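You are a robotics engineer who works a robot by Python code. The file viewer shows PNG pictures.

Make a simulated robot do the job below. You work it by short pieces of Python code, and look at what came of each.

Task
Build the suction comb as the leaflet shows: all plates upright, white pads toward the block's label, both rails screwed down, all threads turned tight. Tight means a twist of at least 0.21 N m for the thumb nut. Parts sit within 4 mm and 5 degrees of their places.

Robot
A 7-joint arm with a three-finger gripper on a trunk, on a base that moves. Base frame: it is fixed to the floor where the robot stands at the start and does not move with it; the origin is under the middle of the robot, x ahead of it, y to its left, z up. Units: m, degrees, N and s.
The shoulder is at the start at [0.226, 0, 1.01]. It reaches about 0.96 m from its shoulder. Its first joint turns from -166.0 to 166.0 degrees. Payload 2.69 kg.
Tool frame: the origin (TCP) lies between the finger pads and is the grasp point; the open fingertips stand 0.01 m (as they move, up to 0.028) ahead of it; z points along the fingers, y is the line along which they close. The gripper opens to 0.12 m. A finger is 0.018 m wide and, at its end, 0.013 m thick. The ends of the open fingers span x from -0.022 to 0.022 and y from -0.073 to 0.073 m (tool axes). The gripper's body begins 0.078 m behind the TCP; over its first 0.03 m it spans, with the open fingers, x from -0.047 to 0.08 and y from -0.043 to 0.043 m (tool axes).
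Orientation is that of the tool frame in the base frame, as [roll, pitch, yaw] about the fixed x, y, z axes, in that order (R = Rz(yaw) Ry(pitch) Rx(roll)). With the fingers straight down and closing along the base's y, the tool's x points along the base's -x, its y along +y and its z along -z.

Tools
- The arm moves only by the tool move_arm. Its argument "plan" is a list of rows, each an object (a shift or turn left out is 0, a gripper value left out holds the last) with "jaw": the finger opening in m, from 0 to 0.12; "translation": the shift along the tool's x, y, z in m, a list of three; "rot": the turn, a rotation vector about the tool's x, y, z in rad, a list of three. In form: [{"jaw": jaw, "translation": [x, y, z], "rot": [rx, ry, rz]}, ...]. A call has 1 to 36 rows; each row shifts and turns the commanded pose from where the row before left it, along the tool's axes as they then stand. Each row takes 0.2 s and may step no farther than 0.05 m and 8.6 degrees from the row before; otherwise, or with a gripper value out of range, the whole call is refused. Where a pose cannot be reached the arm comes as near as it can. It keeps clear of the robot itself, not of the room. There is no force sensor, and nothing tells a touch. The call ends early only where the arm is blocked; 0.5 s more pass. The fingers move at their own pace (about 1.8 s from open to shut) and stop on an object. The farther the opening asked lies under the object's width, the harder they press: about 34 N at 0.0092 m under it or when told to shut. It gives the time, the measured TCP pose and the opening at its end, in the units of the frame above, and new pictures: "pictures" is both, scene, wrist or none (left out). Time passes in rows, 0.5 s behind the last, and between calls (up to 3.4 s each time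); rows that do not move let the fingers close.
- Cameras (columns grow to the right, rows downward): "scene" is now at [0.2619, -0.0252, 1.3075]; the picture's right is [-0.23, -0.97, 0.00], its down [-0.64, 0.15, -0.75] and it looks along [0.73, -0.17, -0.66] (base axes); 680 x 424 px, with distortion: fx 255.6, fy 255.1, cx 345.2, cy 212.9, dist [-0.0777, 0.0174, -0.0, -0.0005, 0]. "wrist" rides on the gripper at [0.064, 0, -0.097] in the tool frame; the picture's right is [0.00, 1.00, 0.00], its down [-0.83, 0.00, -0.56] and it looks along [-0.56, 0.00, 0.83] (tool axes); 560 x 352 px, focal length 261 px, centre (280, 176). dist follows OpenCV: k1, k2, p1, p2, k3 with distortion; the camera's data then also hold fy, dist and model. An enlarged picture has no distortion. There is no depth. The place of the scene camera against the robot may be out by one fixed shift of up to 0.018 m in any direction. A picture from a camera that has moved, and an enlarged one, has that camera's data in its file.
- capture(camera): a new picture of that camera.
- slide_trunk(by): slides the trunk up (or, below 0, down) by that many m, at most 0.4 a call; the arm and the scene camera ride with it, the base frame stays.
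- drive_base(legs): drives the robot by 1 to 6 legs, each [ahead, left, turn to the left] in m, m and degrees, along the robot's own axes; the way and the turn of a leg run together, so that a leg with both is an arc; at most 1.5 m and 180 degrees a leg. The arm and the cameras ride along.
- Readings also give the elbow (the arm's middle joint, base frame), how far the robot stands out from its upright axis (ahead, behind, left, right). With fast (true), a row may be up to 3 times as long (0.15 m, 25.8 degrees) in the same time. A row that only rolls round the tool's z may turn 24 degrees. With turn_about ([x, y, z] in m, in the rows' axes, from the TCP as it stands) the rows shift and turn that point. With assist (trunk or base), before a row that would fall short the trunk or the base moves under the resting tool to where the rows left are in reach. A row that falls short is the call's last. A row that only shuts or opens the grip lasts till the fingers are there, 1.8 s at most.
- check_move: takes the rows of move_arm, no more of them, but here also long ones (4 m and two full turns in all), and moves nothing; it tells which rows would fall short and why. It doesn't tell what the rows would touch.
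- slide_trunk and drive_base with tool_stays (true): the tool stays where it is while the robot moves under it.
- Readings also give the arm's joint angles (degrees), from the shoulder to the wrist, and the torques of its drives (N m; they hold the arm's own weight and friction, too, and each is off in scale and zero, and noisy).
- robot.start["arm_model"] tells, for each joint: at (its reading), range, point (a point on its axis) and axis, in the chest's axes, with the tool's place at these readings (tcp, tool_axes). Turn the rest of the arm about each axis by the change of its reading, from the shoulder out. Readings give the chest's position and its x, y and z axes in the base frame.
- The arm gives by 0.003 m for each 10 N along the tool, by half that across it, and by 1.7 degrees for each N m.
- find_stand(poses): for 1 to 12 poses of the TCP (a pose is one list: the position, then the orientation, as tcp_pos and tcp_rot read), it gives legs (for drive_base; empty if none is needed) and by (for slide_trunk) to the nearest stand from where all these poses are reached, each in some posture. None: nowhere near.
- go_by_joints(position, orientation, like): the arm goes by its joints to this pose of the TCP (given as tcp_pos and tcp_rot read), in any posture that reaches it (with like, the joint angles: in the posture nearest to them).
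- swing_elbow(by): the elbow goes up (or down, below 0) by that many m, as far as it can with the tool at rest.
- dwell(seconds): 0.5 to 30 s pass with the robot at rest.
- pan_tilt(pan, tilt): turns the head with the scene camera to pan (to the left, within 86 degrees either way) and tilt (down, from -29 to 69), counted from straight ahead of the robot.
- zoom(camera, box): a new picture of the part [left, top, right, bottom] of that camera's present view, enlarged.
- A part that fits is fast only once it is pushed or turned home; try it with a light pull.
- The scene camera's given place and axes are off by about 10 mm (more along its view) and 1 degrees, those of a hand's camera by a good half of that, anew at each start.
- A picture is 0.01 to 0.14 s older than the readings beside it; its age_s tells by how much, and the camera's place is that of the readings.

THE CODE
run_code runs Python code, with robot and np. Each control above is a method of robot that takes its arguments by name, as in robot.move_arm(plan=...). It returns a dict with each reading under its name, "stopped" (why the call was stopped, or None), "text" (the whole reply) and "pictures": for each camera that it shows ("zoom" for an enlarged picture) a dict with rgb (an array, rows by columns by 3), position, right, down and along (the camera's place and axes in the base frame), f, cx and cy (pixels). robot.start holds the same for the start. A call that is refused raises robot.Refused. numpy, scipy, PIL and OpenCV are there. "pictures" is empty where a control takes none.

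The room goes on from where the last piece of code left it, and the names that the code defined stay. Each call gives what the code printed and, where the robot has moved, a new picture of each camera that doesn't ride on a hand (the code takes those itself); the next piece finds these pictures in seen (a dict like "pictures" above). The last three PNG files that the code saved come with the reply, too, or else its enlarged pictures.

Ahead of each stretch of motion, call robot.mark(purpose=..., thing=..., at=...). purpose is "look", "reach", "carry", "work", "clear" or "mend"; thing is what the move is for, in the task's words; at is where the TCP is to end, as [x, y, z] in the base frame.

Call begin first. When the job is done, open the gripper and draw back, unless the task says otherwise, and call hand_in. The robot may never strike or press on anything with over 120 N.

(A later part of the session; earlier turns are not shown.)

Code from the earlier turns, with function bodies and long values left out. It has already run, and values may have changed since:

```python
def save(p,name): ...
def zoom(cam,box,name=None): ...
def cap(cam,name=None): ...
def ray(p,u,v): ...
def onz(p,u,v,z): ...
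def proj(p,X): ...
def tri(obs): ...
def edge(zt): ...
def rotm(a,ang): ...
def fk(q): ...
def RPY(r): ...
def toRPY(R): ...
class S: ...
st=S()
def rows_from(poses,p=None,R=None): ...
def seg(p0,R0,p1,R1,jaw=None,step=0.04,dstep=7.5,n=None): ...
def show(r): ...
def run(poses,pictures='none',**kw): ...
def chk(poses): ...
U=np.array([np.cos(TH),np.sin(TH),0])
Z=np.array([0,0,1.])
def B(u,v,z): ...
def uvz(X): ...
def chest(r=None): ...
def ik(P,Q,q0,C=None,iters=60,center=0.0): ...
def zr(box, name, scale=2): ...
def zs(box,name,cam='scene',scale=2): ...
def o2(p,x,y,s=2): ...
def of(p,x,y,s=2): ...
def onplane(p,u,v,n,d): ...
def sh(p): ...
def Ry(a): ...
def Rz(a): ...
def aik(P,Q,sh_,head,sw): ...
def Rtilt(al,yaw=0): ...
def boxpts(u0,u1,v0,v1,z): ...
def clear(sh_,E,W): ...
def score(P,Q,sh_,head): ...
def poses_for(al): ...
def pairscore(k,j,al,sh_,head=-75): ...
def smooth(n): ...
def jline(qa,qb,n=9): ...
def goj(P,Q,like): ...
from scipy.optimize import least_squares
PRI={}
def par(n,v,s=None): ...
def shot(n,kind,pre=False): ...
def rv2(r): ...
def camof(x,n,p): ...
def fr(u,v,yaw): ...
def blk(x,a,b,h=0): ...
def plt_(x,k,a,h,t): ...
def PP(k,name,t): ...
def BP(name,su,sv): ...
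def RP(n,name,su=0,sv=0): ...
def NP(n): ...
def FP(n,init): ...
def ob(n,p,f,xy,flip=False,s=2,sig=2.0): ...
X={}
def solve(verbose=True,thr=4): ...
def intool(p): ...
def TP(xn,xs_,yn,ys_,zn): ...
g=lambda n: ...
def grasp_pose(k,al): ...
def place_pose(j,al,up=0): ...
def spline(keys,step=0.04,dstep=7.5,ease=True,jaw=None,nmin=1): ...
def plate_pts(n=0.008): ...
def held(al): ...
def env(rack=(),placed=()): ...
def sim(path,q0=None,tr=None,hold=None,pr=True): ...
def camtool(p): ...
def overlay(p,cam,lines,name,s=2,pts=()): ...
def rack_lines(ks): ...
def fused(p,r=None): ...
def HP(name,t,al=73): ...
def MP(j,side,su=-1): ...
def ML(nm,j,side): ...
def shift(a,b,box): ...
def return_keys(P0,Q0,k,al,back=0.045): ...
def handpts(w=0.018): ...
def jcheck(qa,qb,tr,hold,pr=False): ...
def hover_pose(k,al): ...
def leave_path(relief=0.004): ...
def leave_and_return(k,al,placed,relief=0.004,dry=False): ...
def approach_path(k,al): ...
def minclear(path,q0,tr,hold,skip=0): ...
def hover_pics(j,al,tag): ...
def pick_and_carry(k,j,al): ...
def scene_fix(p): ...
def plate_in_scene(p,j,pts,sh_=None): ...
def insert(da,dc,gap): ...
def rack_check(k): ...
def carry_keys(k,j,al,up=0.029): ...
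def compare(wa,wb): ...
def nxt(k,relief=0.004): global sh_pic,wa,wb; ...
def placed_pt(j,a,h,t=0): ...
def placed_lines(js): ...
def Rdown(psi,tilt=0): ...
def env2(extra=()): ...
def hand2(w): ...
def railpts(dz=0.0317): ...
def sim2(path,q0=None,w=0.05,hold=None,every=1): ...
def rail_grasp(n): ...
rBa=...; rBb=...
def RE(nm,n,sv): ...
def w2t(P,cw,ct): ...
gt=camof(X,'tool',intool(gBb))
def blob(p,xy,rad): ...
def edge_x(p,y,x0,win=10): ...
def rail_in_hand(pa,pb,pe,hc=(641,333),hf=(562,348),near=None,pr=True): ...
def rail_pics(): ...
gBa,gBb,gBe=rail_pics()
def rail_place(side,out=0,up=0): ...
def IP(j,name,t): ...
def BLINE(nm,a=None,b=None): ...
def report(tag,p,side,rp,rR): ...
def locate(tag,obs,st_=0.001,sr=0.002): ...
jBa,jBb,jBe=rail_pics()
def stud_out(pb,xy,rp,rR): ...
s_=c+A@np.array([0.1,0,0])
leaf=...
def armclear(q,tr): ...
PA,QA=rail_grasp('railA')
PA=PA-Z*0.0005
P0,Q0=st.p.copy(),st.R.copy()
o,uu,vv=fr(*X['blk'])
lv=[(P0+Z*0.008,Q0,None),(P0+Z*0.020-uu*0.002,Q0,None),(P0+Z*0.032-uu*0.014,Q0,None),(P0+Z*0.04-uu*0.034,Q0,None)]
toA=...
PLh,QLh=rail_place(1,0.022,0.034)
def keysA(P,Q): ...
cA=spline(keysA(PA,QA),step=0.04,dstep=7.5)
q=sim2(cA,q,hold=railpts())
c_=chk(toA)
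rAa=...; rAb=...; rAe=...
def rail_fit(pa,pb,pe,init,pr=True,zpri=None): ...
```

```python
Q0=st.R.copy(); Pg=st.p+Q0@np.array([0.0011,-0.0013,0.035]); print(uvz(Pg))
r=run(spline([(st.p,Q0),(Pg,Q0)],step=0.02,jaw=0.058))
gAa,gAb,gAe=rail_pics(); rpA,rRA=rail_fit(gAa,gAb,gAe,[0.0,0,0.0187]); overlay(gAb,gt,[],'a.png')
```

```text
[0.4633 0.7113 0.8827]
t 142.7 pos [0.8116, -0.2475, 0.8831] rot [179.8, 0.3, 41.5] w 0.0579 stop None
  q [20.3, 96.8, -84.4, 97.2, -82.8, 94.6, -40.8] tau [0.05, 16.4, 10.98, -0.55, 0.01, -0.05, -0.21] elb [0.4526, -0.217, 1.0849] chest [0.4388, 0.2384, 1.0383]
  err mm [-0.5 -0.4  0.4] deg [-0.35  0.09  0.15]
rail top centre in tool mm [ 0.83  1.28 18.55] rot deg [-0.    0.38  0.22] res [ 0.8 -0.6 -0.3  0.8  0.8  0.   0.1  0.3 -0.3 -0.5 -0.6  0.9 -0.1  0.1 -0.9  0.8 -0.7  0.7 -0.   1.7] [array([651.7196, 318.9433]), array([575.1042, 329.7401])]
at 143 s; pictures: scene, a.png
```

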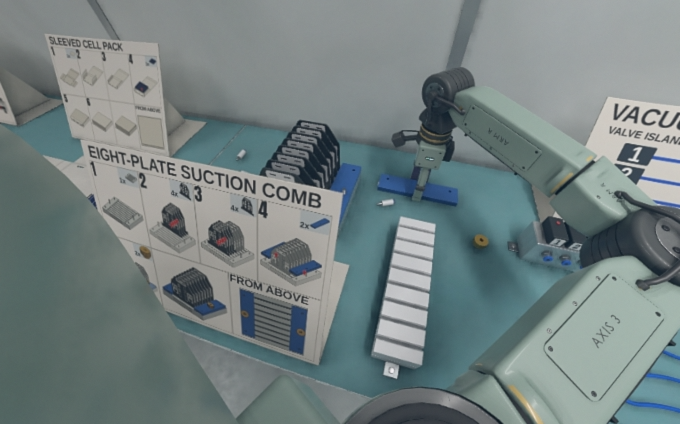

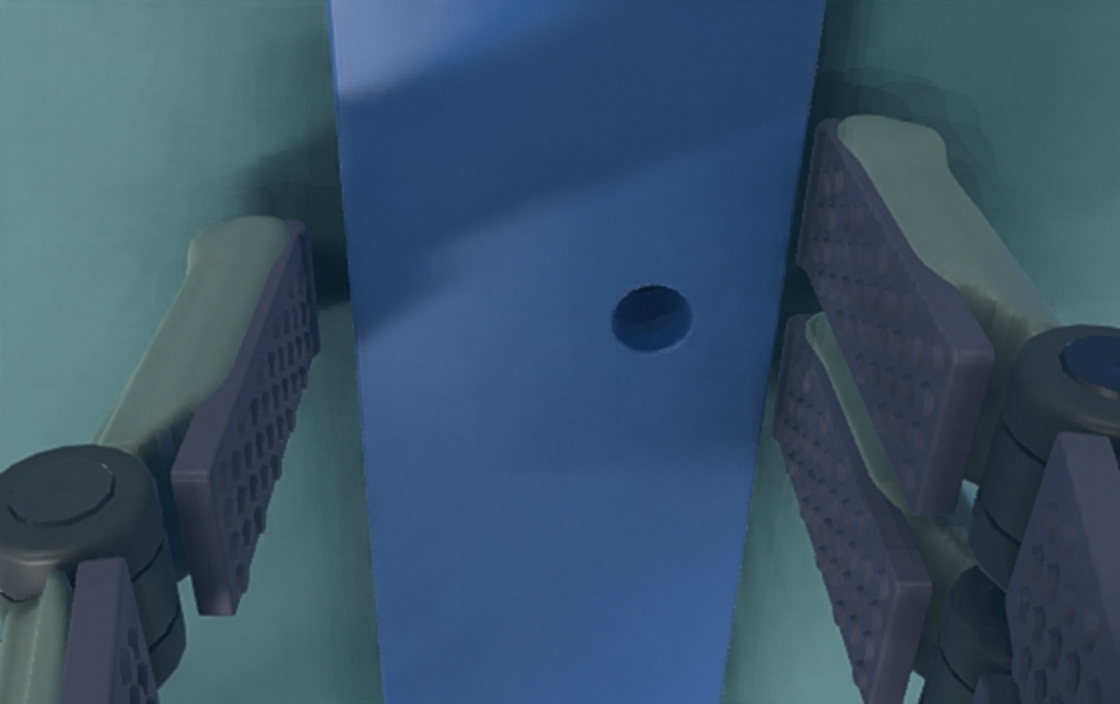

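```python
Pg=st.p+st.R@np.array([0.0007,0.0012,0.0]); r=run([(Pg,st.R,None),(Pg,st.R,0.038)])
gAa,gAb,gAe=rail_pics(); rpA,rRA=rail_fit(gAa,gAb,gAe,[0.0,0,0.0187])
PLh,QLh=rail_place(1,0.022,0.036)
if abs(r['width']-0.0505)<0.002 and abs(rpA[0]-0.0001)<0.0008:
    cA=spline(keysA(st.p,st.R),step=0.04,dstep=7.5); sim2(cA,hold=railpts(0.0327),every=4); c_=chk(cA)
    if 'every row' in c_['text']:
        robot.mark(purpose='carry',thing='second rail',at=rail_place(1)[0].tolist()); r=run(cA,pictures='wrist'); save(r['pictures']['wrist'],'c.png')
        hAa,hAb,hAe=rail_pics(); rpA,rRA=rail_fit(hAa,hAb,hAe,[0.0,0,0.0187])
        hA2=fused(zs([180,20,280,150],'a.png',cam='wrist')); hA3=fused(zs([200,195,340,300],'b.png',cam='wrist'))
```

```text
t 143.6 pos [0.8126, -0.2479, 0.883] rot [179.7, 0.3, 41.5] w 0.0507 stop None
  q [20.1, 96.8, -84.4, 96.9, -82.9, 94.6, -40.9] tau [-0.01, 16.71, 10.7, -0.75, 0.2, 0.1, -0.11] elb [0.4539, -0.2179, 1.0847] chest [0.4388, 0.2384, 1.0383]
  err mm [-0.8 -0.4  0.3] deg [-0.42  0.03  0.15]
rail top centre in tool mm [ 0.5  -0.11 18.65] rot deg [-0.01  0.39  0.15] res [ 0.9 -0.5 -0.2  0.7  0.3 -0.1  0.3  0.4 -0.2 -0.1 -0.1  0.  -0.6  0.5 -0.5  0.6 -0.8  1.  -0.   1.7] [array([639.5658, 320.6896]), array([562.3398, 330.7842])]
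[0.4649 0.7125 0.9036]   -1 [ 20  98 -83  96 -81  96 -41] e0.0000 elb [0.21 0.46 1.09] arm 0.102 hand 0.020 part 0.015
[0.5209 0.7031 1.0413]  -15 [ 11 108 -73  87 -72 107 -51] e0.0000 elb [0.26 0.48 1.16] arm 0.113 hand 0.122 part 0.058
[0.6344 0.6845 1.0833]  -43 [ -5 111 -72  79 -71 111 -70] e0.0000 elb [0.35 0.51 1.18] arm 0.114 hand 0.048 part 0.040
[0.7583 0.6602 1.084 ]  -72 [-23 112 -74  69 -74 111 -91] e0.0000 elb [0.45 0.52 1.18] arm 0.062 hand 0.045 part 0.040
[0.8474 0.6094 1.0034]  -90 [-32 105 -78  74 -78 105 -98] e0.0000 elb [0.51 0.53 1.14] arm 0.023 hand 0.022 part 0.032
[0.8395 0.6093 0.9489]  -90 [-29 101 -81  80 -81 101 -96] e0.0000 elb [0.49 0.54 1.11] arm 0.037 hand 0.006 part 0.013
every row is in reach
t 147.9 pos [1.036, 0.0722, 0.9484] rot [-180.0, 0.0, 130.2] w 0.0507 stop None
  q [-28.7, 101.4, -81.6, 80.1, -80.0, 100.1, -96.4] tau [-0.23, 19.91, 12.04, -1.61, 0.13, -0.04, -0.22] elb [0.7237, -0.0997, 1.1184] chest [0.4389, 0.2383, 1.0383]
  err mm [ 1.3 -0.7 -0.5] deg [-0.    0.   -0.17]
rail top centre in tool mm [ 0.34 -0.09 18.76] rot deg [0.06 0.44 0.12] res [ 0.3 -0.6 -0.3  0.8  0.2  0.   0.2 -0.3  0.   0.1  0.1  0.2 -0.6  0.4 -1.   0.4 -1.4  0.8  0.2  1.9] [array([639.8688, 321.2829]), array([562.7631, 330.1731])]
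at 148 s; pictures: scene, c.png, a.png, b.png
```

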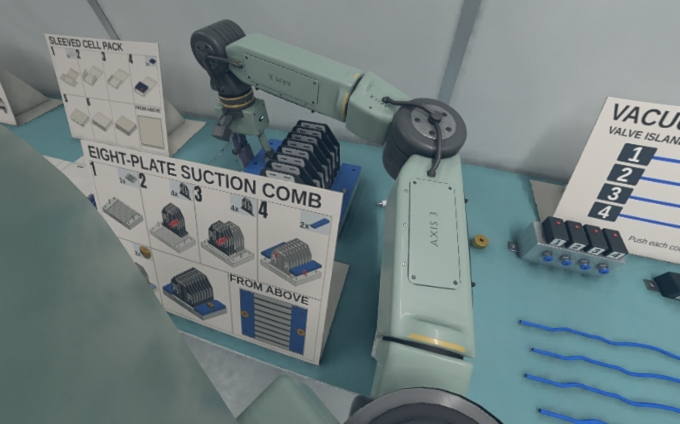

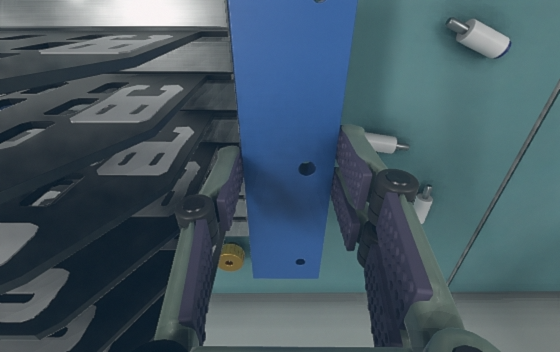

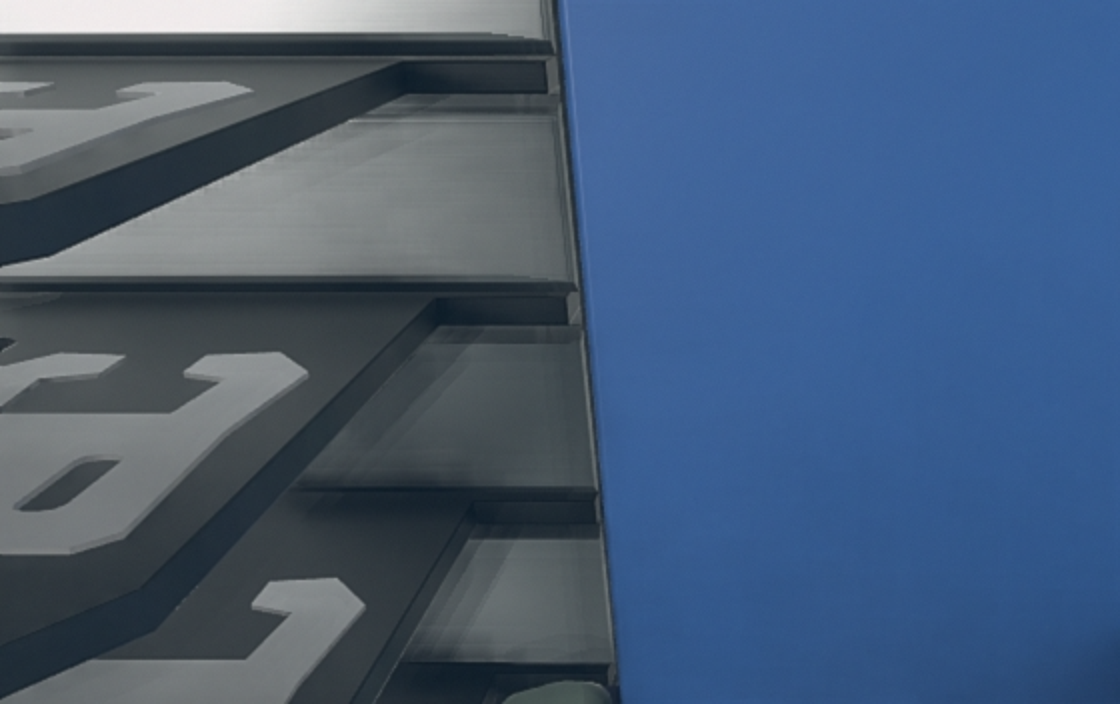

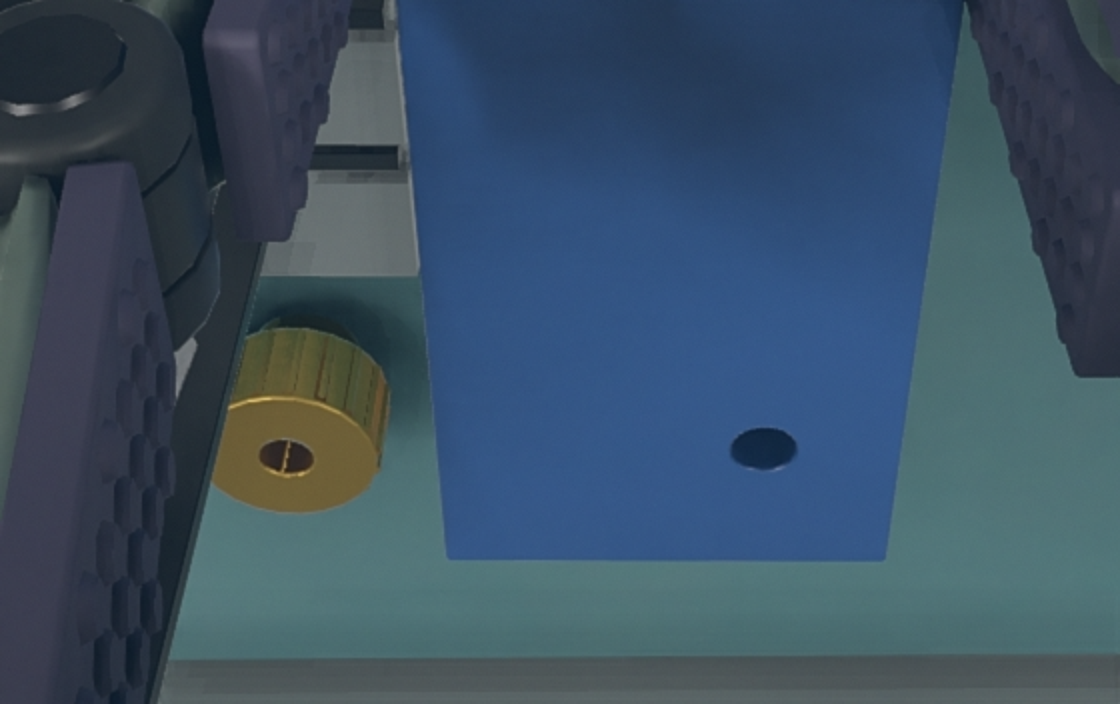

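```python
shot('hA','w'); par('hA_t',[0,0,0],0.001); par('hA_r',[0,0,0],0.002)
for f,xy in [(IP(2,'E2',-1),(400,62)),(IP(2,'E2',1),(406,93)),(IP(2,'E1',-1),(545,62)),(IP(2,'E1',1),(548,93)),(IP(3,'E2',-1),(434,298)),(IP(3,'E2',1),(440,325)),(IP(3,'E1',-1),(565,297)),(IP(4,'E2',-1),(470,502)),(IP(4,'E1',-1),(593,502)),(IP(2,'S',-1),(32,200)),(IP(2,'S',1),(47,256)),(IP(3,'S',-1),(139,587)),(IP(3,'S',1),(155,630))]: ob('hA',hA2,f,xy,sig=2)
ob('hA',hA3,BLINE('g1',b=lambda x:x['BW'][0]),(340,276),sig=2); ob('hA',hA3,NP('nutB'),(287,457),sig=2); ob('hA',hA3,IP(8,'E1',-1),(397,146),sig=2); ob('hA',hA3,IP(8,'E1',1),(399,168),sig=2)
ob('hA',hA2,BLINE('g2',a=lambda x:x['SL'][0]),(553,10),sig=3); ob('hA',hA2,BLINE('g3',a=lambda x:x['SL'][0]),(597,480),sig=3); ob('hA',hA3,BLINE('g4',a=lambda x:x['SL'][0]),(418,260),sig=3)
X['g1']=np.array([0.07]); X['g2']=np.array([-0.07]); X['g3']=np.array([-0.02]); X['g4']=np.array([0.1]); PRI['g1']=(np.array([0.07]),None)
solve(verbose=False)
for n in ['he_t','he_r','zt','blk','bz','hA_t','hA_r','pa','pl','SD','nutB','NH','RH']: print(n,X[n])
rpA2=rpA+np.array([-0.0003,0,0.0003]); dd=report('hA',hA2,1,rpA2,rRA)
```

```text
rms 0.5314634460222738
he_t [-0.0038 -0.0079 -0.0114]
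he_r [-0.0019 -0.0066  0.0007]
zt [0.8515]
blk [0.7276 0.6103 0.0065]
bz [0.8819]
hA_t [ 0.0002  0.0003 -0.    ]
hA_r [ 0.0005 -0.0007  0.0001]
pa [-0.     -0.0003 -0.0006  0.0002 -0.0004  0.0004 -0.0007 -0.0003]
pl [ 0.     -0.0019 -0.0037  0.0016 -0.0002  0.0012  0.0015 -0.0006]
SD [0.02]
nutB [0.7814 0.767 ]
NH [0.0204]
RH [0.0123]
-0.08 target [ 80.8 -12.5  67. ] target-hole mm [  0.65 -22.76  36.25]
0 target [  0.8 -12.4  67. ] target-hole mm [  0.65 -22.46  35.59]
0.08 target [-79.2 -12.2  66.9] target-hole mm [  0.65 -22.16  34.92]
plate 4 shoulder face [ 11.1 -49.9 -14.8]
plate 5 shoulder face [ -9.7 -50.4 -14.8]
at 148 s; pictures: none, as the robot has not moved
```

```python
P0,Q0=st.p.copy(),st.R.copy(); Q1=Q0@rv2([0,-0.006,-0.003]); sL0=zoom('scene',[250,105,360,200])
pth=[(P0+Q0@np.array([0.0008,-0.0225*f,0.003*f]),Q1,None) for f in (0.15,0.35,0.57,0.8,1.0)]
r=run(pth,pictures='wrist'); save(r['pictures']['wrist'],'c.png')
iA2=fused(zs([160,0,300,150],'a.png',cam='wrist')); iA4=fused(zs([350,0,560,230],'b.png',cam='wrist')); sL1=zoom('scene',[250,105,360,200])
hA4=None; print(shift(sL0,sL1,(480,300,760,480)))
```

```text
t 149.4 pos [1.0172, 0.057, 0.9461] rot [179.8, 0.3, 130.7] w 0.0507 stop None
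  q [-24.7, 100.7, -80.1, 84.8, -80.5, 100.4, -96.0] tau [-0.22, 19.9, 12.28, -1.54, 0.07, 0.0, -0.17] elb [0.7028, -0.1152, 1.1075] chest [0.4384, 0.2387, 1.038]
  err mm [ 0.1 -1.9  0.2] deg [ 0.16 -0.12  0.16]
[-1.48 -8.1   0.99]
at 149 s; pictures: scene, c.png, a.png, b.png
```

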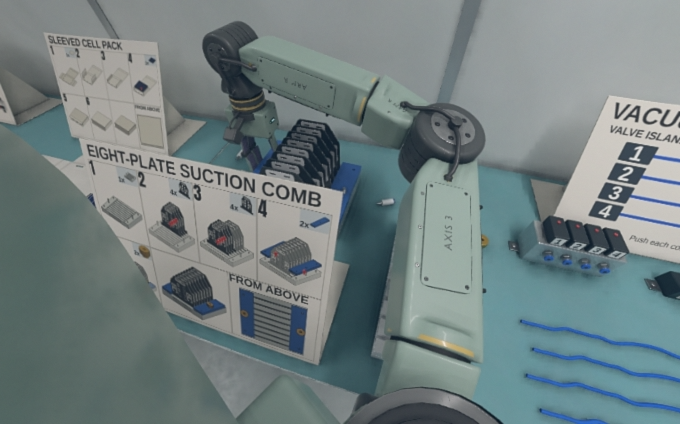

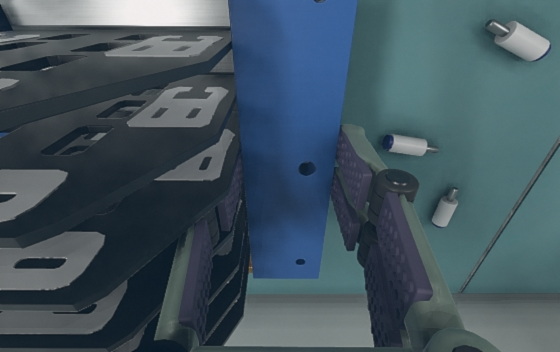

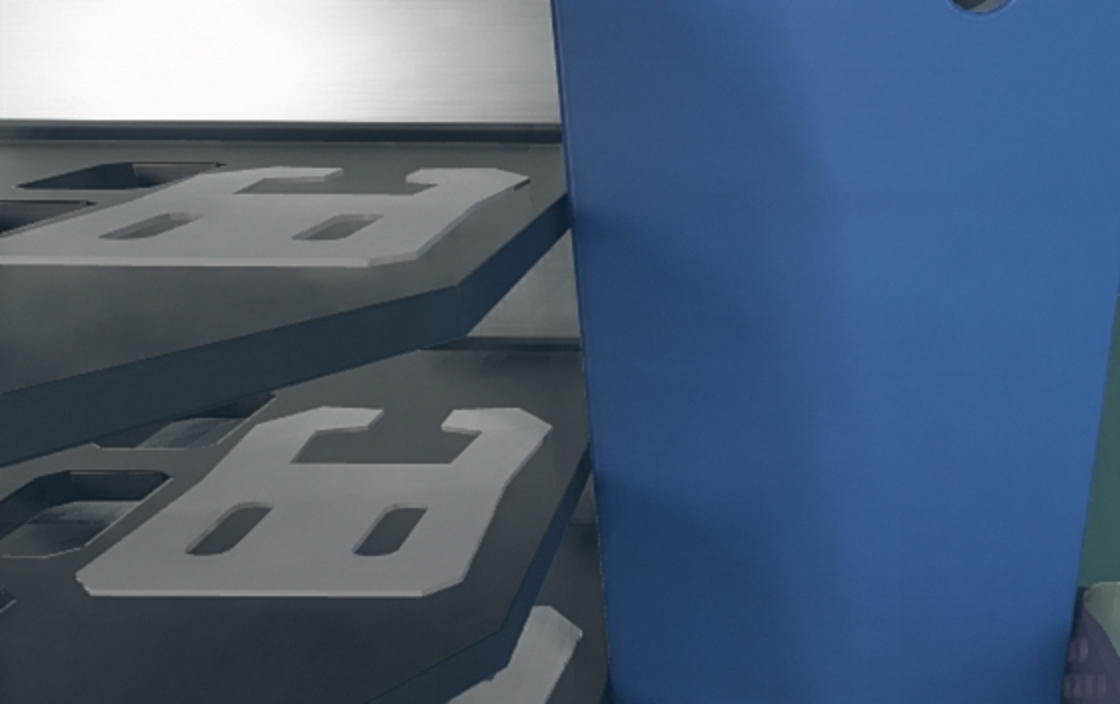

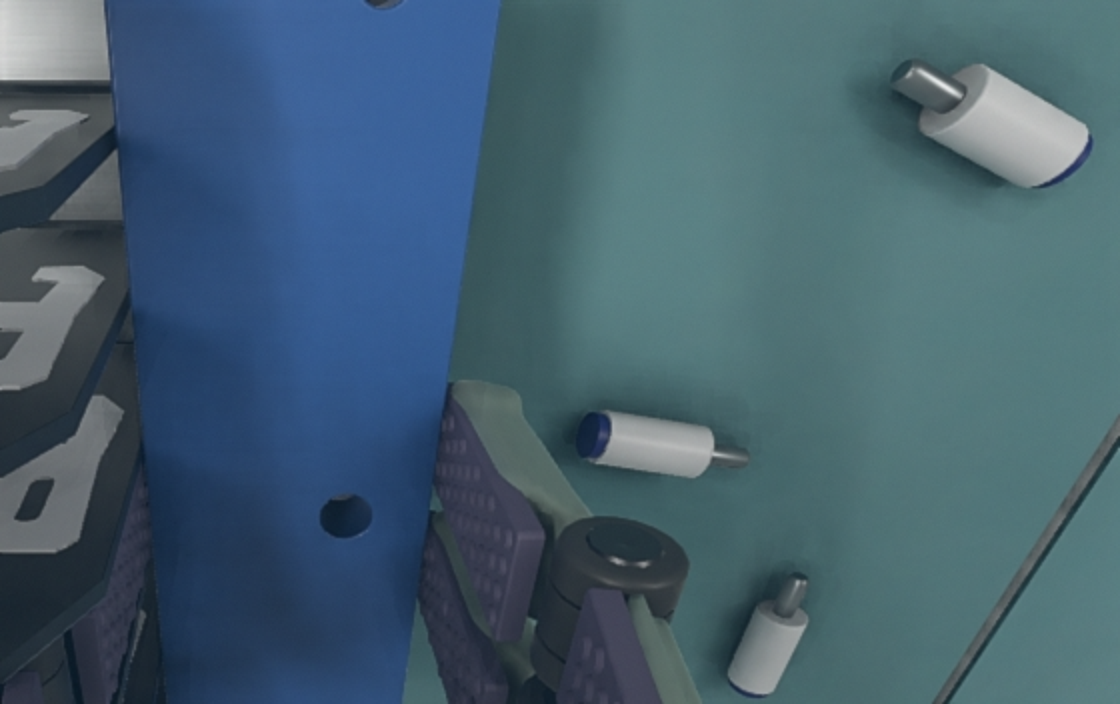

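```python
print('leaflet',shift(sL0,sL1,(300,640,700,800)),'right rail',shift(sL0,sL1,(1000,520,1200,620)),'rear plates',shift(sL0,sL1,(600,150,900,280)))
ch=camof(X,'hA',hA2); o,uu,vv=fr(*X['blk'])
def padpt(j,xy): return onplane(*o2(ch,*xy),vv,blk(X,0,(j-4.5)*0.024-0.0021+X['pl'][j-1]*0.04)@vv)
ob_=[(iA2,IP(2,'S',-1)(X),(457,286)),(iA2,IP(2,'S',1)(X),(467,333)),(iA2,IP(3,'S',-1)(X),(501,628)),(iA2,IP(3,'S',1)(X),(506,666)),(iA2,padpt(3,(308,373)),(551,427)),(iA2,padpt(3,(280,352)),(523,407)),(iA2,padpt(4,(365,604)),(582,633)),(iA2,padpt(4,(337,577)),(550,605)),(iA2,padpt(3,(70,554)),(421,597)),(iA2,padpt(3,(170,412)),(450,463)),(iA2,padpt(3,(127,356)),(383,410))]
locate('iA',ob_); dd=report('iA',iA2,1,rpA2,rRA)
```

```text
leaflet [ -3.66 -11.38   0.98] right rail [ 0.03 -6.    0.99] rear plates [-1.06 -8.17  0.98]
iA [ 0.05 -0.12 -0.65  0.35 -0.13  1.13] res [-0.1 -1.4 -3.1  1.4  0.1  1.1  0.2 -0.6  2.6  0.2 -4.1  0.4  0.2 -2.6 -0.2  0.4  4.2 -0.3 -1.3  0.   1.5  0.2]
-0.08 target [80.7 11.8 63. ] target-hole mm [ 0.57  1.52 32.28]
0 target [ 0.7 11.3 63.5] target-hole mm [ 0.57  1.23 32.12]
0.08 target [-79.3  10.9  63.9] target-hole mm [ 0.57  0.94 31.96]
plate 4 shoulder face [ 10.8 -25.9 -18.5]
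plate 5 shoulder face [-10.  -26.6 -18.3]
at 149 s; pictures: none, as the robot has not moved
```

```python
P0,Q0=st.p.copy(),st.R.copy(); Q1=Q0@rv2([0,0,0.002])
pth=[(P0+Q0@np.array([0.0005,0.0012,d]),Q1,None) for d in (0.001,0.004,0.009,0.015,0.021,0.026,0.030,0.0335)]
r=run(pth,pictures='wrist'); save(r['pictures']['wrist'],'c.png'); print((camtool(r['pictures']['wrist'])[0]-st.p)*1000)
jAa,jAb,jAe=rail_pics(); overlay(jAb,gt,[],'a.png'); zs([240,115,320,190],'b.png')
print('stud vs right side',shift(jBb,jAb,(612,355,690,415)))
```

```text
t 151.3 pos [1.0172, 0.0593, 0.916] rot [179.7, 0.2, 130.5] w 0.0507 stop None
  q [-24.5, 98.4, -82.1, 86.4, -82.2, 98.1, -95.2] tau [-1.28, 16.78, 10.26, -0.21, 0.12, -0.7, -0.24] elb [0.705, -0.1202, 1.0921] chest [0.4379, 0.2387, 1.0381]
  err mm [-0.6 -0.7  3.6] deg [ 0.3  -0.13  0.07]
[0.1336 0.402  2.6646]
stud vs right side [-0.39  4.2   0.71]
at 151 s; pictures: scene, c.png, a.png, b.png
```

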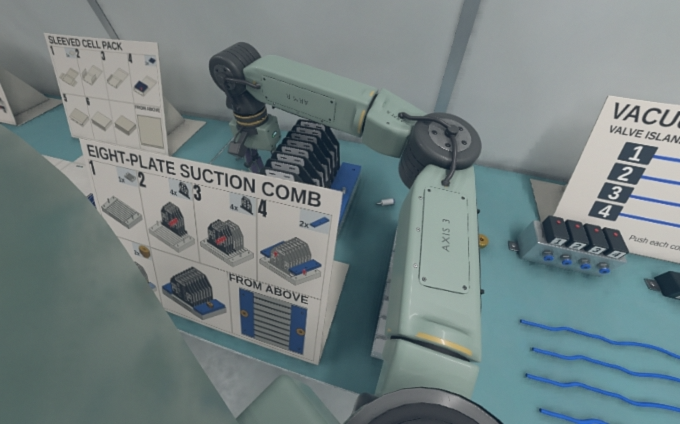

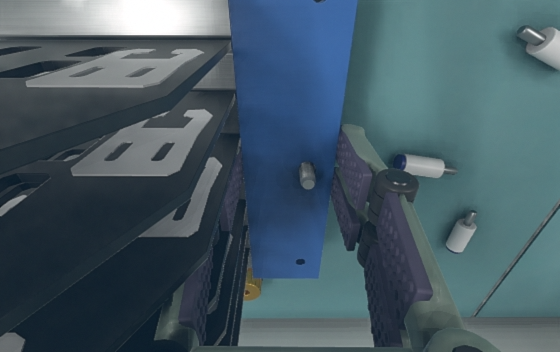

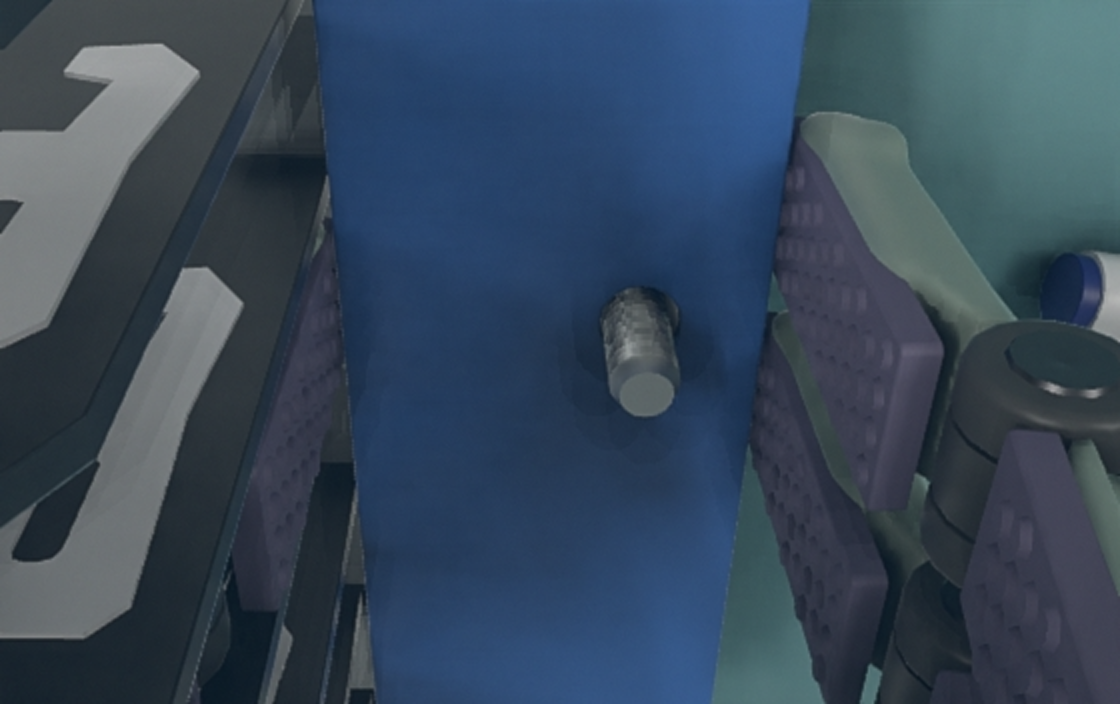

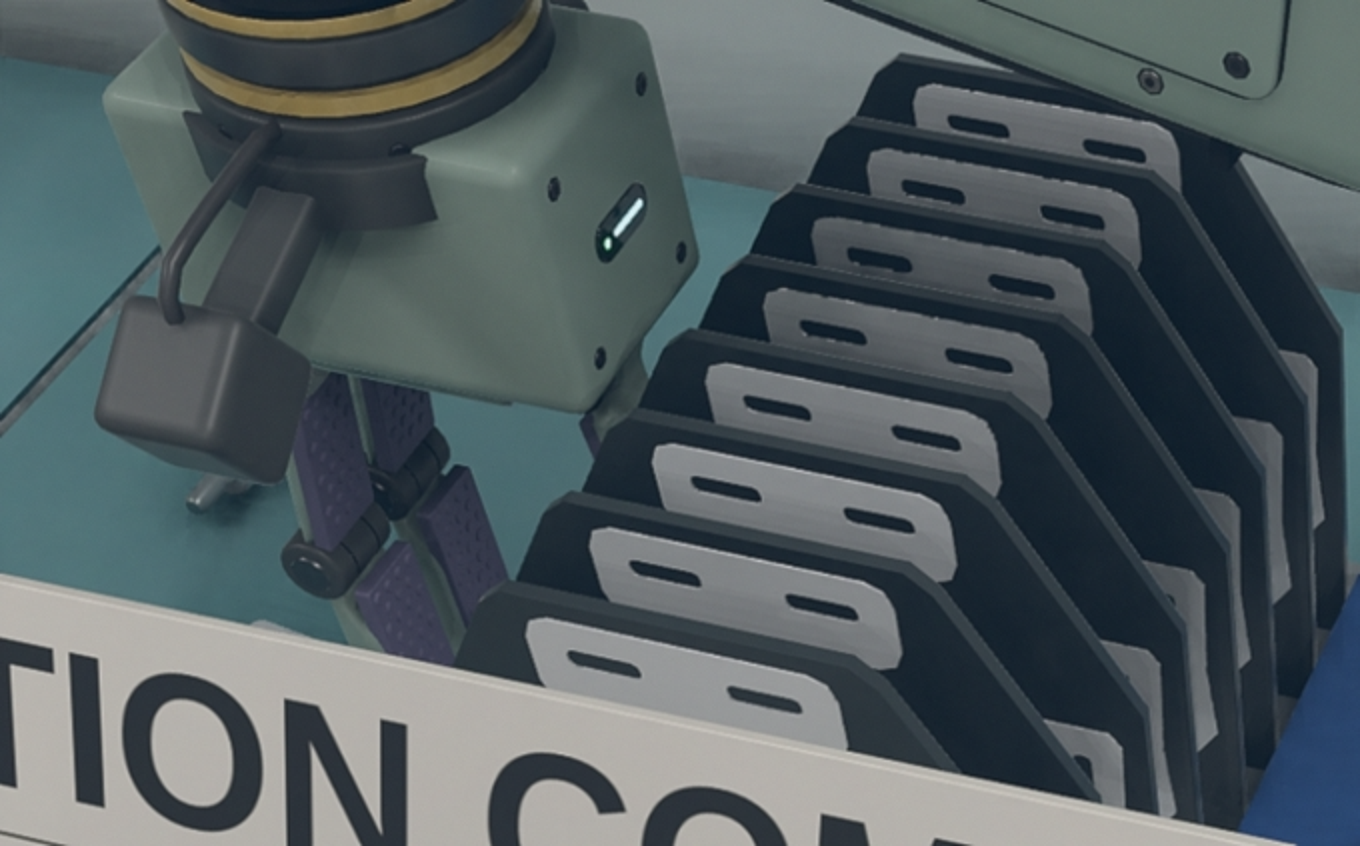

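```python
railtop=[blk(X,s*a,b,0.014) for s in (-1,1) for a in np.arange(0.065,0.116,0.005) for b in np.arange(-0.1,0.101,0.005)]
TR=env2(railtop)
def leave_rail(side,relief):
    P0,Q0=st.p+Z*relief,st.R.copy(); o,uu,vv=fr(*X['blk'])
    return [(P0,Q0,None),(P0,Q0,0.057),(P0+Z*0.008,Q0,None),(P0+Z*0.020+side*uu*0.002,Q0,None),(P0+Z*0.032+side*uu*0.014,Q0,None),(P0+Z*0.04+side*uu*0.034,Q0,None)]
lv=leave_rail(1,0.003)
PN=B(*X['nutB'],0.8875); QN=Rdown(-15)
toN=lv+spline([(lv[-1][0],lv[-1][1]),(B(0.862,0.69,0.965),Rdown(-62)),(B(0.825,0.76,0.95),Rdown(-28)),(PN+Z*0.03,QN)],step=0.04,dstep=8,jaw=0.044)
q=sim2(toN,w=0.05); q=sim2([(PN,QN,0.044)],q); c_=chk(toN)
```

```text
[0.8182 0.6083 0.9154]  -90 [-25  98 -82  86 -82  98 -95] e0.0000 elb [0.47 0.54 1.1 ] arm 0.022 hand 0.004 part 0.000
[0.8182 0.6083 0.9154]  -90 [-25  98 -82  86 -82  98 -95] e0.0000 elb [0.47 0.54 1.1 ] arm 0.022 hand 0.002 part 0.000
[0.8182 0.6083 0.9234]  -90 [-25  99 -82  86 -82  99 -95] e0.0000 elb [0.47 0.54 1.1 ] arm 0.027 hand 0.002 part 0.000
[0.8202 0.6083 0.9354]  -90 [-25 100 -81  85 -81 100 -95] e0.0000 elb [0.47 0.54 1.11] arm 0.036 hand 0.004 part 0.000
[0.8322 0.6082 0.9474]  -90 [-28 101 -81  82 -81 100 -96] e0.0000 elb [0.48 0.54 1.11] arm 0.043 hand 0.002 part 0.000
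[0.8522 0.6081 0.9554]  -90 [-31 102 -81  78 -81 101 -96] e0.0000 elb [0.51 0.54 1.12] arm 0.028 hand 0.018 part 0.000
[0.8558 0.6214 0.9581]  -86 [-32 102 -82  74 -81 101 -95] e0.0000 elb [0.51 0.53 1.12] arm 0.022 hand 0.022 part 0.000
[0.8599 0.6446 0.9617]  -79 [-34 102 -83  68 -81 102 -92] e0.0000 elb [0.53 0.53 1.12] arm 0.013 hand 0.032 part 0.000
[0.8616 0.6663 0.964 ]  -71 [-36 103 -83  61 -82 102 -89] e0.0000 elb [0.54 0.53 1.12] arm 0.004 hand 0.036 part 0.000
[0.862 0.686 0.965]  -64 [-38 103 -84  55 -82 102 -85] e0.0000 elb [0.55 0.52 1.12] arm -0.004 hand 0.037 part 0.000
[0.8605 0.7047 0.9645]  -56 [-40 103 -85  50 -83 102 -82] e0.0000 elb [0.56 0.52 1.12] arm -0.013 hand 0.036 part 0.000
[0.8549 0.7236 0.9625]  -49 [-42 103 -86  44 -84 102 -78] e0.0000 elb [0.57 0.52 1.12] arm -0.019 hand 0.034 part 0.000
[0.8459 0.7407 0.959 ]  -41 [-42 103 -87  40 -84 102 -75] e0.0000 elb [0.57 0.52 1.12] arm -0.022 hand 0.034 part 0.000
[0.8344 0.754  0.9542]  -33 [-42 102 -87  38 -84 101 -70] e0.0000 elb [0.57 0.52 1.12] arm -0.020 hand 0.032 part 0.000
[0.8204 0.7616 0.9473]  -26 [-40 102 -87  40 -84 101 -62] e0.0000 elb [0.56 0.52 1.11] arm -0.010 hand 0.029 part 0.000
[0.7948 0.7661 0.928 ]  -18 [-34 100 -87  47 -84  99 -53] e0.0000 elb [0.52 0.53 1.1 ] arm 0.017 hand 0.021 part 0.000
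[0.7814 0.767  0.9175]  -15 [-31 100 -87  51 -84  98 -49] e0.0000 elb [0.51 0.54 1.1 ] arm 0.029 hand 0.018 part 0.000
[0.7814 0.767  0.8875]  -15 [-30  97 -88  53 -85  96 -48] e0.0000 elb [0.5  0.54 1.08] arm 0.030 hand 0.004 part 0.000
every row is in reach
at 151 s; pictures: scene
```

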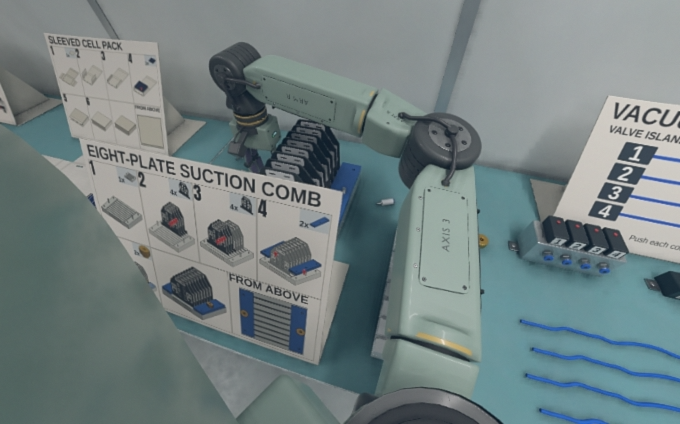

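```python
def leafmin(path,q0=None):
    q=np.array(st.last['joint angles'] if q0 is None else q0,float); out=[]
    for P,Q,_ in path:
        q,e,pts=ik(P,Q,q); out.append(min(armclear(q,leaf)))
    return np.round(out,3)
lv=leave_rail(1,0.003); lv[-1]=(lv[-1][0]-U*0.008+Z*0.004,lv[-1][1],0.044)
toN=lv+spline([(lv[-1][0],lv[-1][1]),(B(0.835,0.67,0.985),Rdown(-62)),(B(0.81,0.735,0.985),Rdown(-34)),(B(0.788,0.762,0.955),Rdown(-20)),(PN+Z*0.03,QN)],step=0.04,dstep=8,jaw=0.044)
q=sim2(toN[4:],w=0.057); print(leafmin(toN)); c_=chk(toN)
```

```text
[0.8322 0.6082 0.9474]  -90 [-28 101 -81  82 -81 100 -96] e0.0000 elb [0.48 0.54 1.11] arm 0.043 hand 0.002 part 0.000
[0.8442 0.6081 0.9594]  -90 [-30 102 -81  79 -80 101 -96] e0.0000 elb [0.5  0.54 1.12] arm 0.033 hand 0.019 part 0.000
[0.8438 0.6172 0.9652]  -86 [-30 102 -81  77 -80 102 -94] e0.0000 elb [0.5  0.54 1.12] arm 0.031 hand 0.019 part 0.000
[0.8419 0.634  0.9748]  -78 [-31 103 -81  73 -80 102 -89] e0.0000 elb [0.5  0.53 1.13] arm 0.027 hand 0.019 part 0.000
[0.8389 0.6511 0.9819]  -71 [-32 104 -81  69 -80 103 -85] e0.0000 elb [0.51 0.53 1.13] arm 0.024 hand 0.013 part 0.000
[0.8353 0.6685 0.985 ]  -63 [-32 104 -82  65 -80 103 -80] e0.0000 elb [0.51 0.53 1.13] arm 0.020 hand 0.014 part 0.000
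[0.8307 0.6866 0.985 ]  -55 [-33 105 -83  61 -80 103 -76] e0.0000 elb [0.52 0.53 1.13] arm 0.017 hand 0.008 part 0.000
[0.8241 0.7053 0.985 ]  -47 [-34 105 -84  57 -81 103 -72] e0.0000 elb [0.52 0.53 1.13] arm 0.014 hand 0.006 part 0.000
[0.816  0.7236 0.985 ]  -39 [-34 105 -85  52 -81 103 -68] e0.0000 elb [0.52 0.53 1.13] arm 0.012 hand 0.009 part 0.000
[0.8066 0.7405 0.9836]  -31 [-35 105 -85  49 -82 103 -63] e0.0000 elb [0.53 0.53 1.13] arm 0.009 hand 0.013 part 0.000
[0.7937 0.7564 0.9675]  -24 [-34 104 -86  48 -82 102 -58] e0.0000 elb [0.52 0.53 1.12] arm 0.014 hand 0.024 part 0.000
[0.7836 0.7657 0.9349]  -17 [-32 101 -87  50 -83  99 -51] e0.0000 elb [0.51 0.54 1.11] arm 0.025 hand 0.025 part 0.000
[0.7814 0.767  0.9175]  -15 [-31 100 -88  51 -84  98 -49] e0.0000 elb [0.51 0.54 1.1 ] arm 0.029 hand 0.018 part 0.000
[0.083 0.083 0.083 0.081 0.073 0.064 0.062 0.059 0.056 0.053 0.051 0.048 0.045 0.043 0.047 0.056 0.06 ]
every row is in reach
at 151 s; pictures: scene
```

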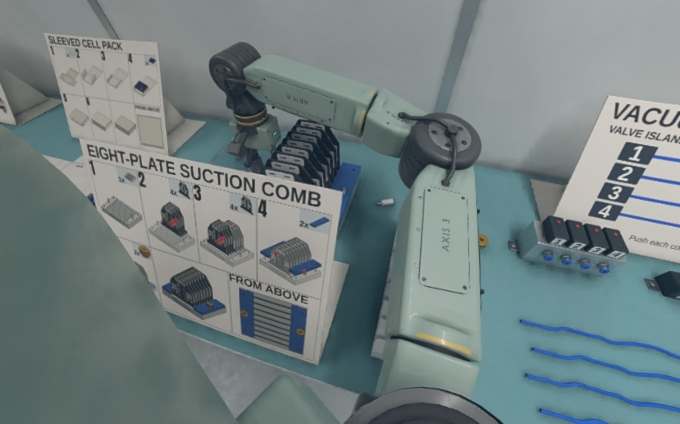

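```python
toN=lv+spline([(lv[-1][0],lv[-1][1]),(B(0.837,0.665,1.005),Rdown(-62)),(B(0.812,0.735,1.005),Rdown(-34)),(B(0.788,0.764,0.96),Rdown(-20)),(PN+Z*0.03,QN)],step=0.04,dstep=8,jaw=0.044)
print([round(TR.query(P+hand2(0.044)@Q.T)[0].min(),3) for P,Q,_ in toN[5:]],leafmin(toN).min()); c_=chk(toN)
if 'every row' in c_['text']:
    robot.mark(purpose='reach',thing='first thumb nut',at=PN.tolist()); r=run(toN,pictures='wrist'); save(r['pictures']['wrist'],'c.png')
    nB=fused(zs([220,100,360,210],'a.png',cam='wrist')); nBs=fused(zs([0,0,260,200],'b.png',cam='wrist'))
```

```text
[np.float64(0.019), np.float64(0.018), np.float64(0.02), np.float64(0.016), np.float64(0.02), np.float64(0.014), np.float64(0.013), np.float64(0.011), np.float64(0.018), np.float64(0.028), np.float64(0.026), np.float64(0.018)] 0.035
every row is in reach
t 155.3 pos [1.0917, -0.0857, 0.9183] rot [-179.9, 0.1, 55.0] w 0.044 stop None
  q [-30.9, 100.3, -88.6, 51.0, -82.8, 97.7, -49.2] tau [0.49, 23.05, 7.86, -0.9, -0.05, -0.07, -0.19] elb [0.7346, -0.0861, 1.1027] chest [0.4382, 0.2388, 1.038]
  err mm [ 0.1 -0.5  0.8] deg [-0.02  0.14 -0.  ]
at 155 s; pictures: scene, c.png, a.png, b.png
```

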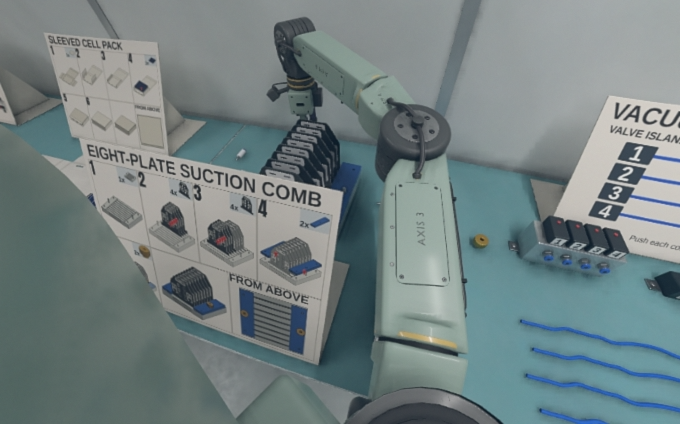

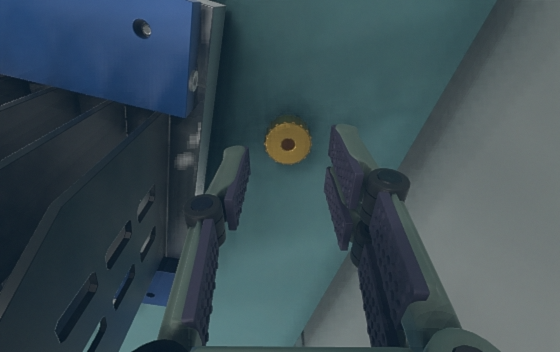

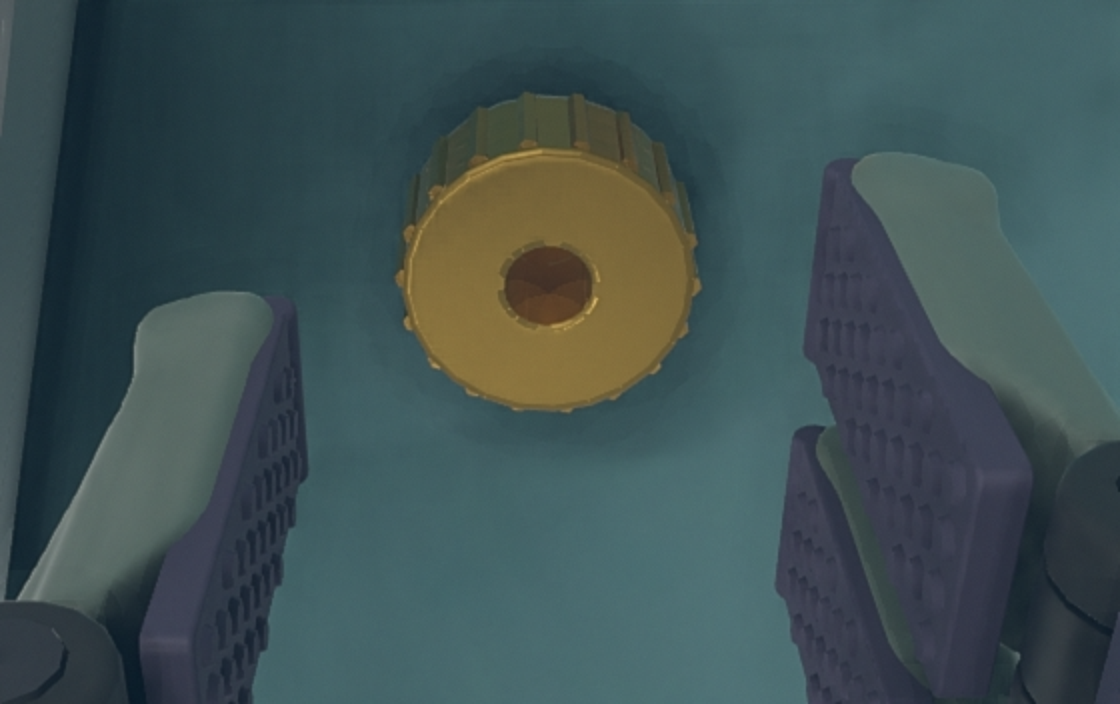

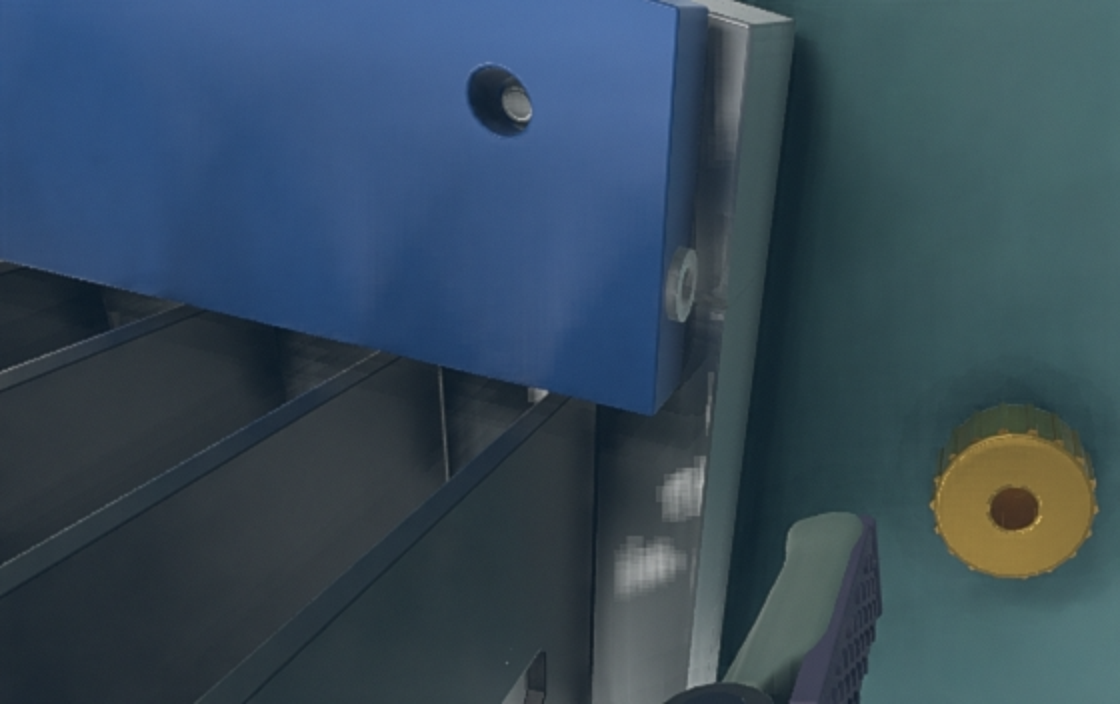

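```python
def tool_at(p,xy,z):
    ct=camof(X,'tool',intool(p)); return onz(*o2(ct,*xy),z)
zn=nB['tcp'][0][2]-(g('zt')+g('NH')); print('nut top z in tool',zn)
for z_ in (zn-0.001,zn,zn+0.001):
    print(tool_at(nB,(549,285),z_)*1000,'dia',np.linalg.norm(tool_at(nB,(405,281),z_)-tool_at(nB,(693,288),z_)),'ribs',np.linalg.norm(tool_at(nB,(396,278),z_)-tool_at(nB,(702,287),z_)),'hole',np.linalg.norm(tool_at(nB,(505,285),z_)-tool_at(nB,(593,285),z_)))
ct=camof(X,'tool',intool(nB)); c0=tool_at(nB,(549,285),zn); o,d=ray(*o2(ct,555,96)); P=o+d*(c0[0]+0.015-o[0])/d[0]; print('knurl height',P[2]-zn)
```

```text
nut top z in tool 0.045613467349518544
[ 1.9366  0.2746 44.6135] dia 0.02825887025515761 ribs 0.03001035406705901 hole 0.008629531496454085
[ 1.4252  0.3052 45.6135] dia 0.028451371942177686 ribs 0.03021478700205663 hole 0.008688316556021609
[ 0.9138  0.3359 46.6135] dia 0.028643873629197764 ribs 0.03041921993705425 hole 0.00874710161558913
knurl height 0.011688967525670599
at 155 s; pictures: none, as the robot has not moved
```

```python
Q0=st.R.copy(); Pg=st.p+Q0@np.array([0.0014,0.0003,0.029])
r=run(spline([(st.p,Q0),(Pg,Q0)],step=0.015,jaw=0.039)+[(Pg,Q0,0.016)],pictures='wrist')
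NBOX=[220,130,360,240]
nG=fused(zs(NBOX,'a.png',cam='wrist'))
```

```text
t 157.0 pos [1.0928, -0.0861, 0.8889] rot [-179.9, 0.0, 55.0] w 0.0291 stop None
  q [-30.3, 98.1, -89.6, 52.7, -83.7, 95.3, -48.4] tau [-0.15, 22.75, 8.23, -0.78, -0.04, -0.06, -0.17] elb [0.7353, -0.0917, 1.0871] chest [0.4382, 0.2388, 1.038]
  err mm [ 0.2 -1.8  0.4] deg [0.06 0.08 0.  ]
at 157 s; pictures: scene, a.png
```

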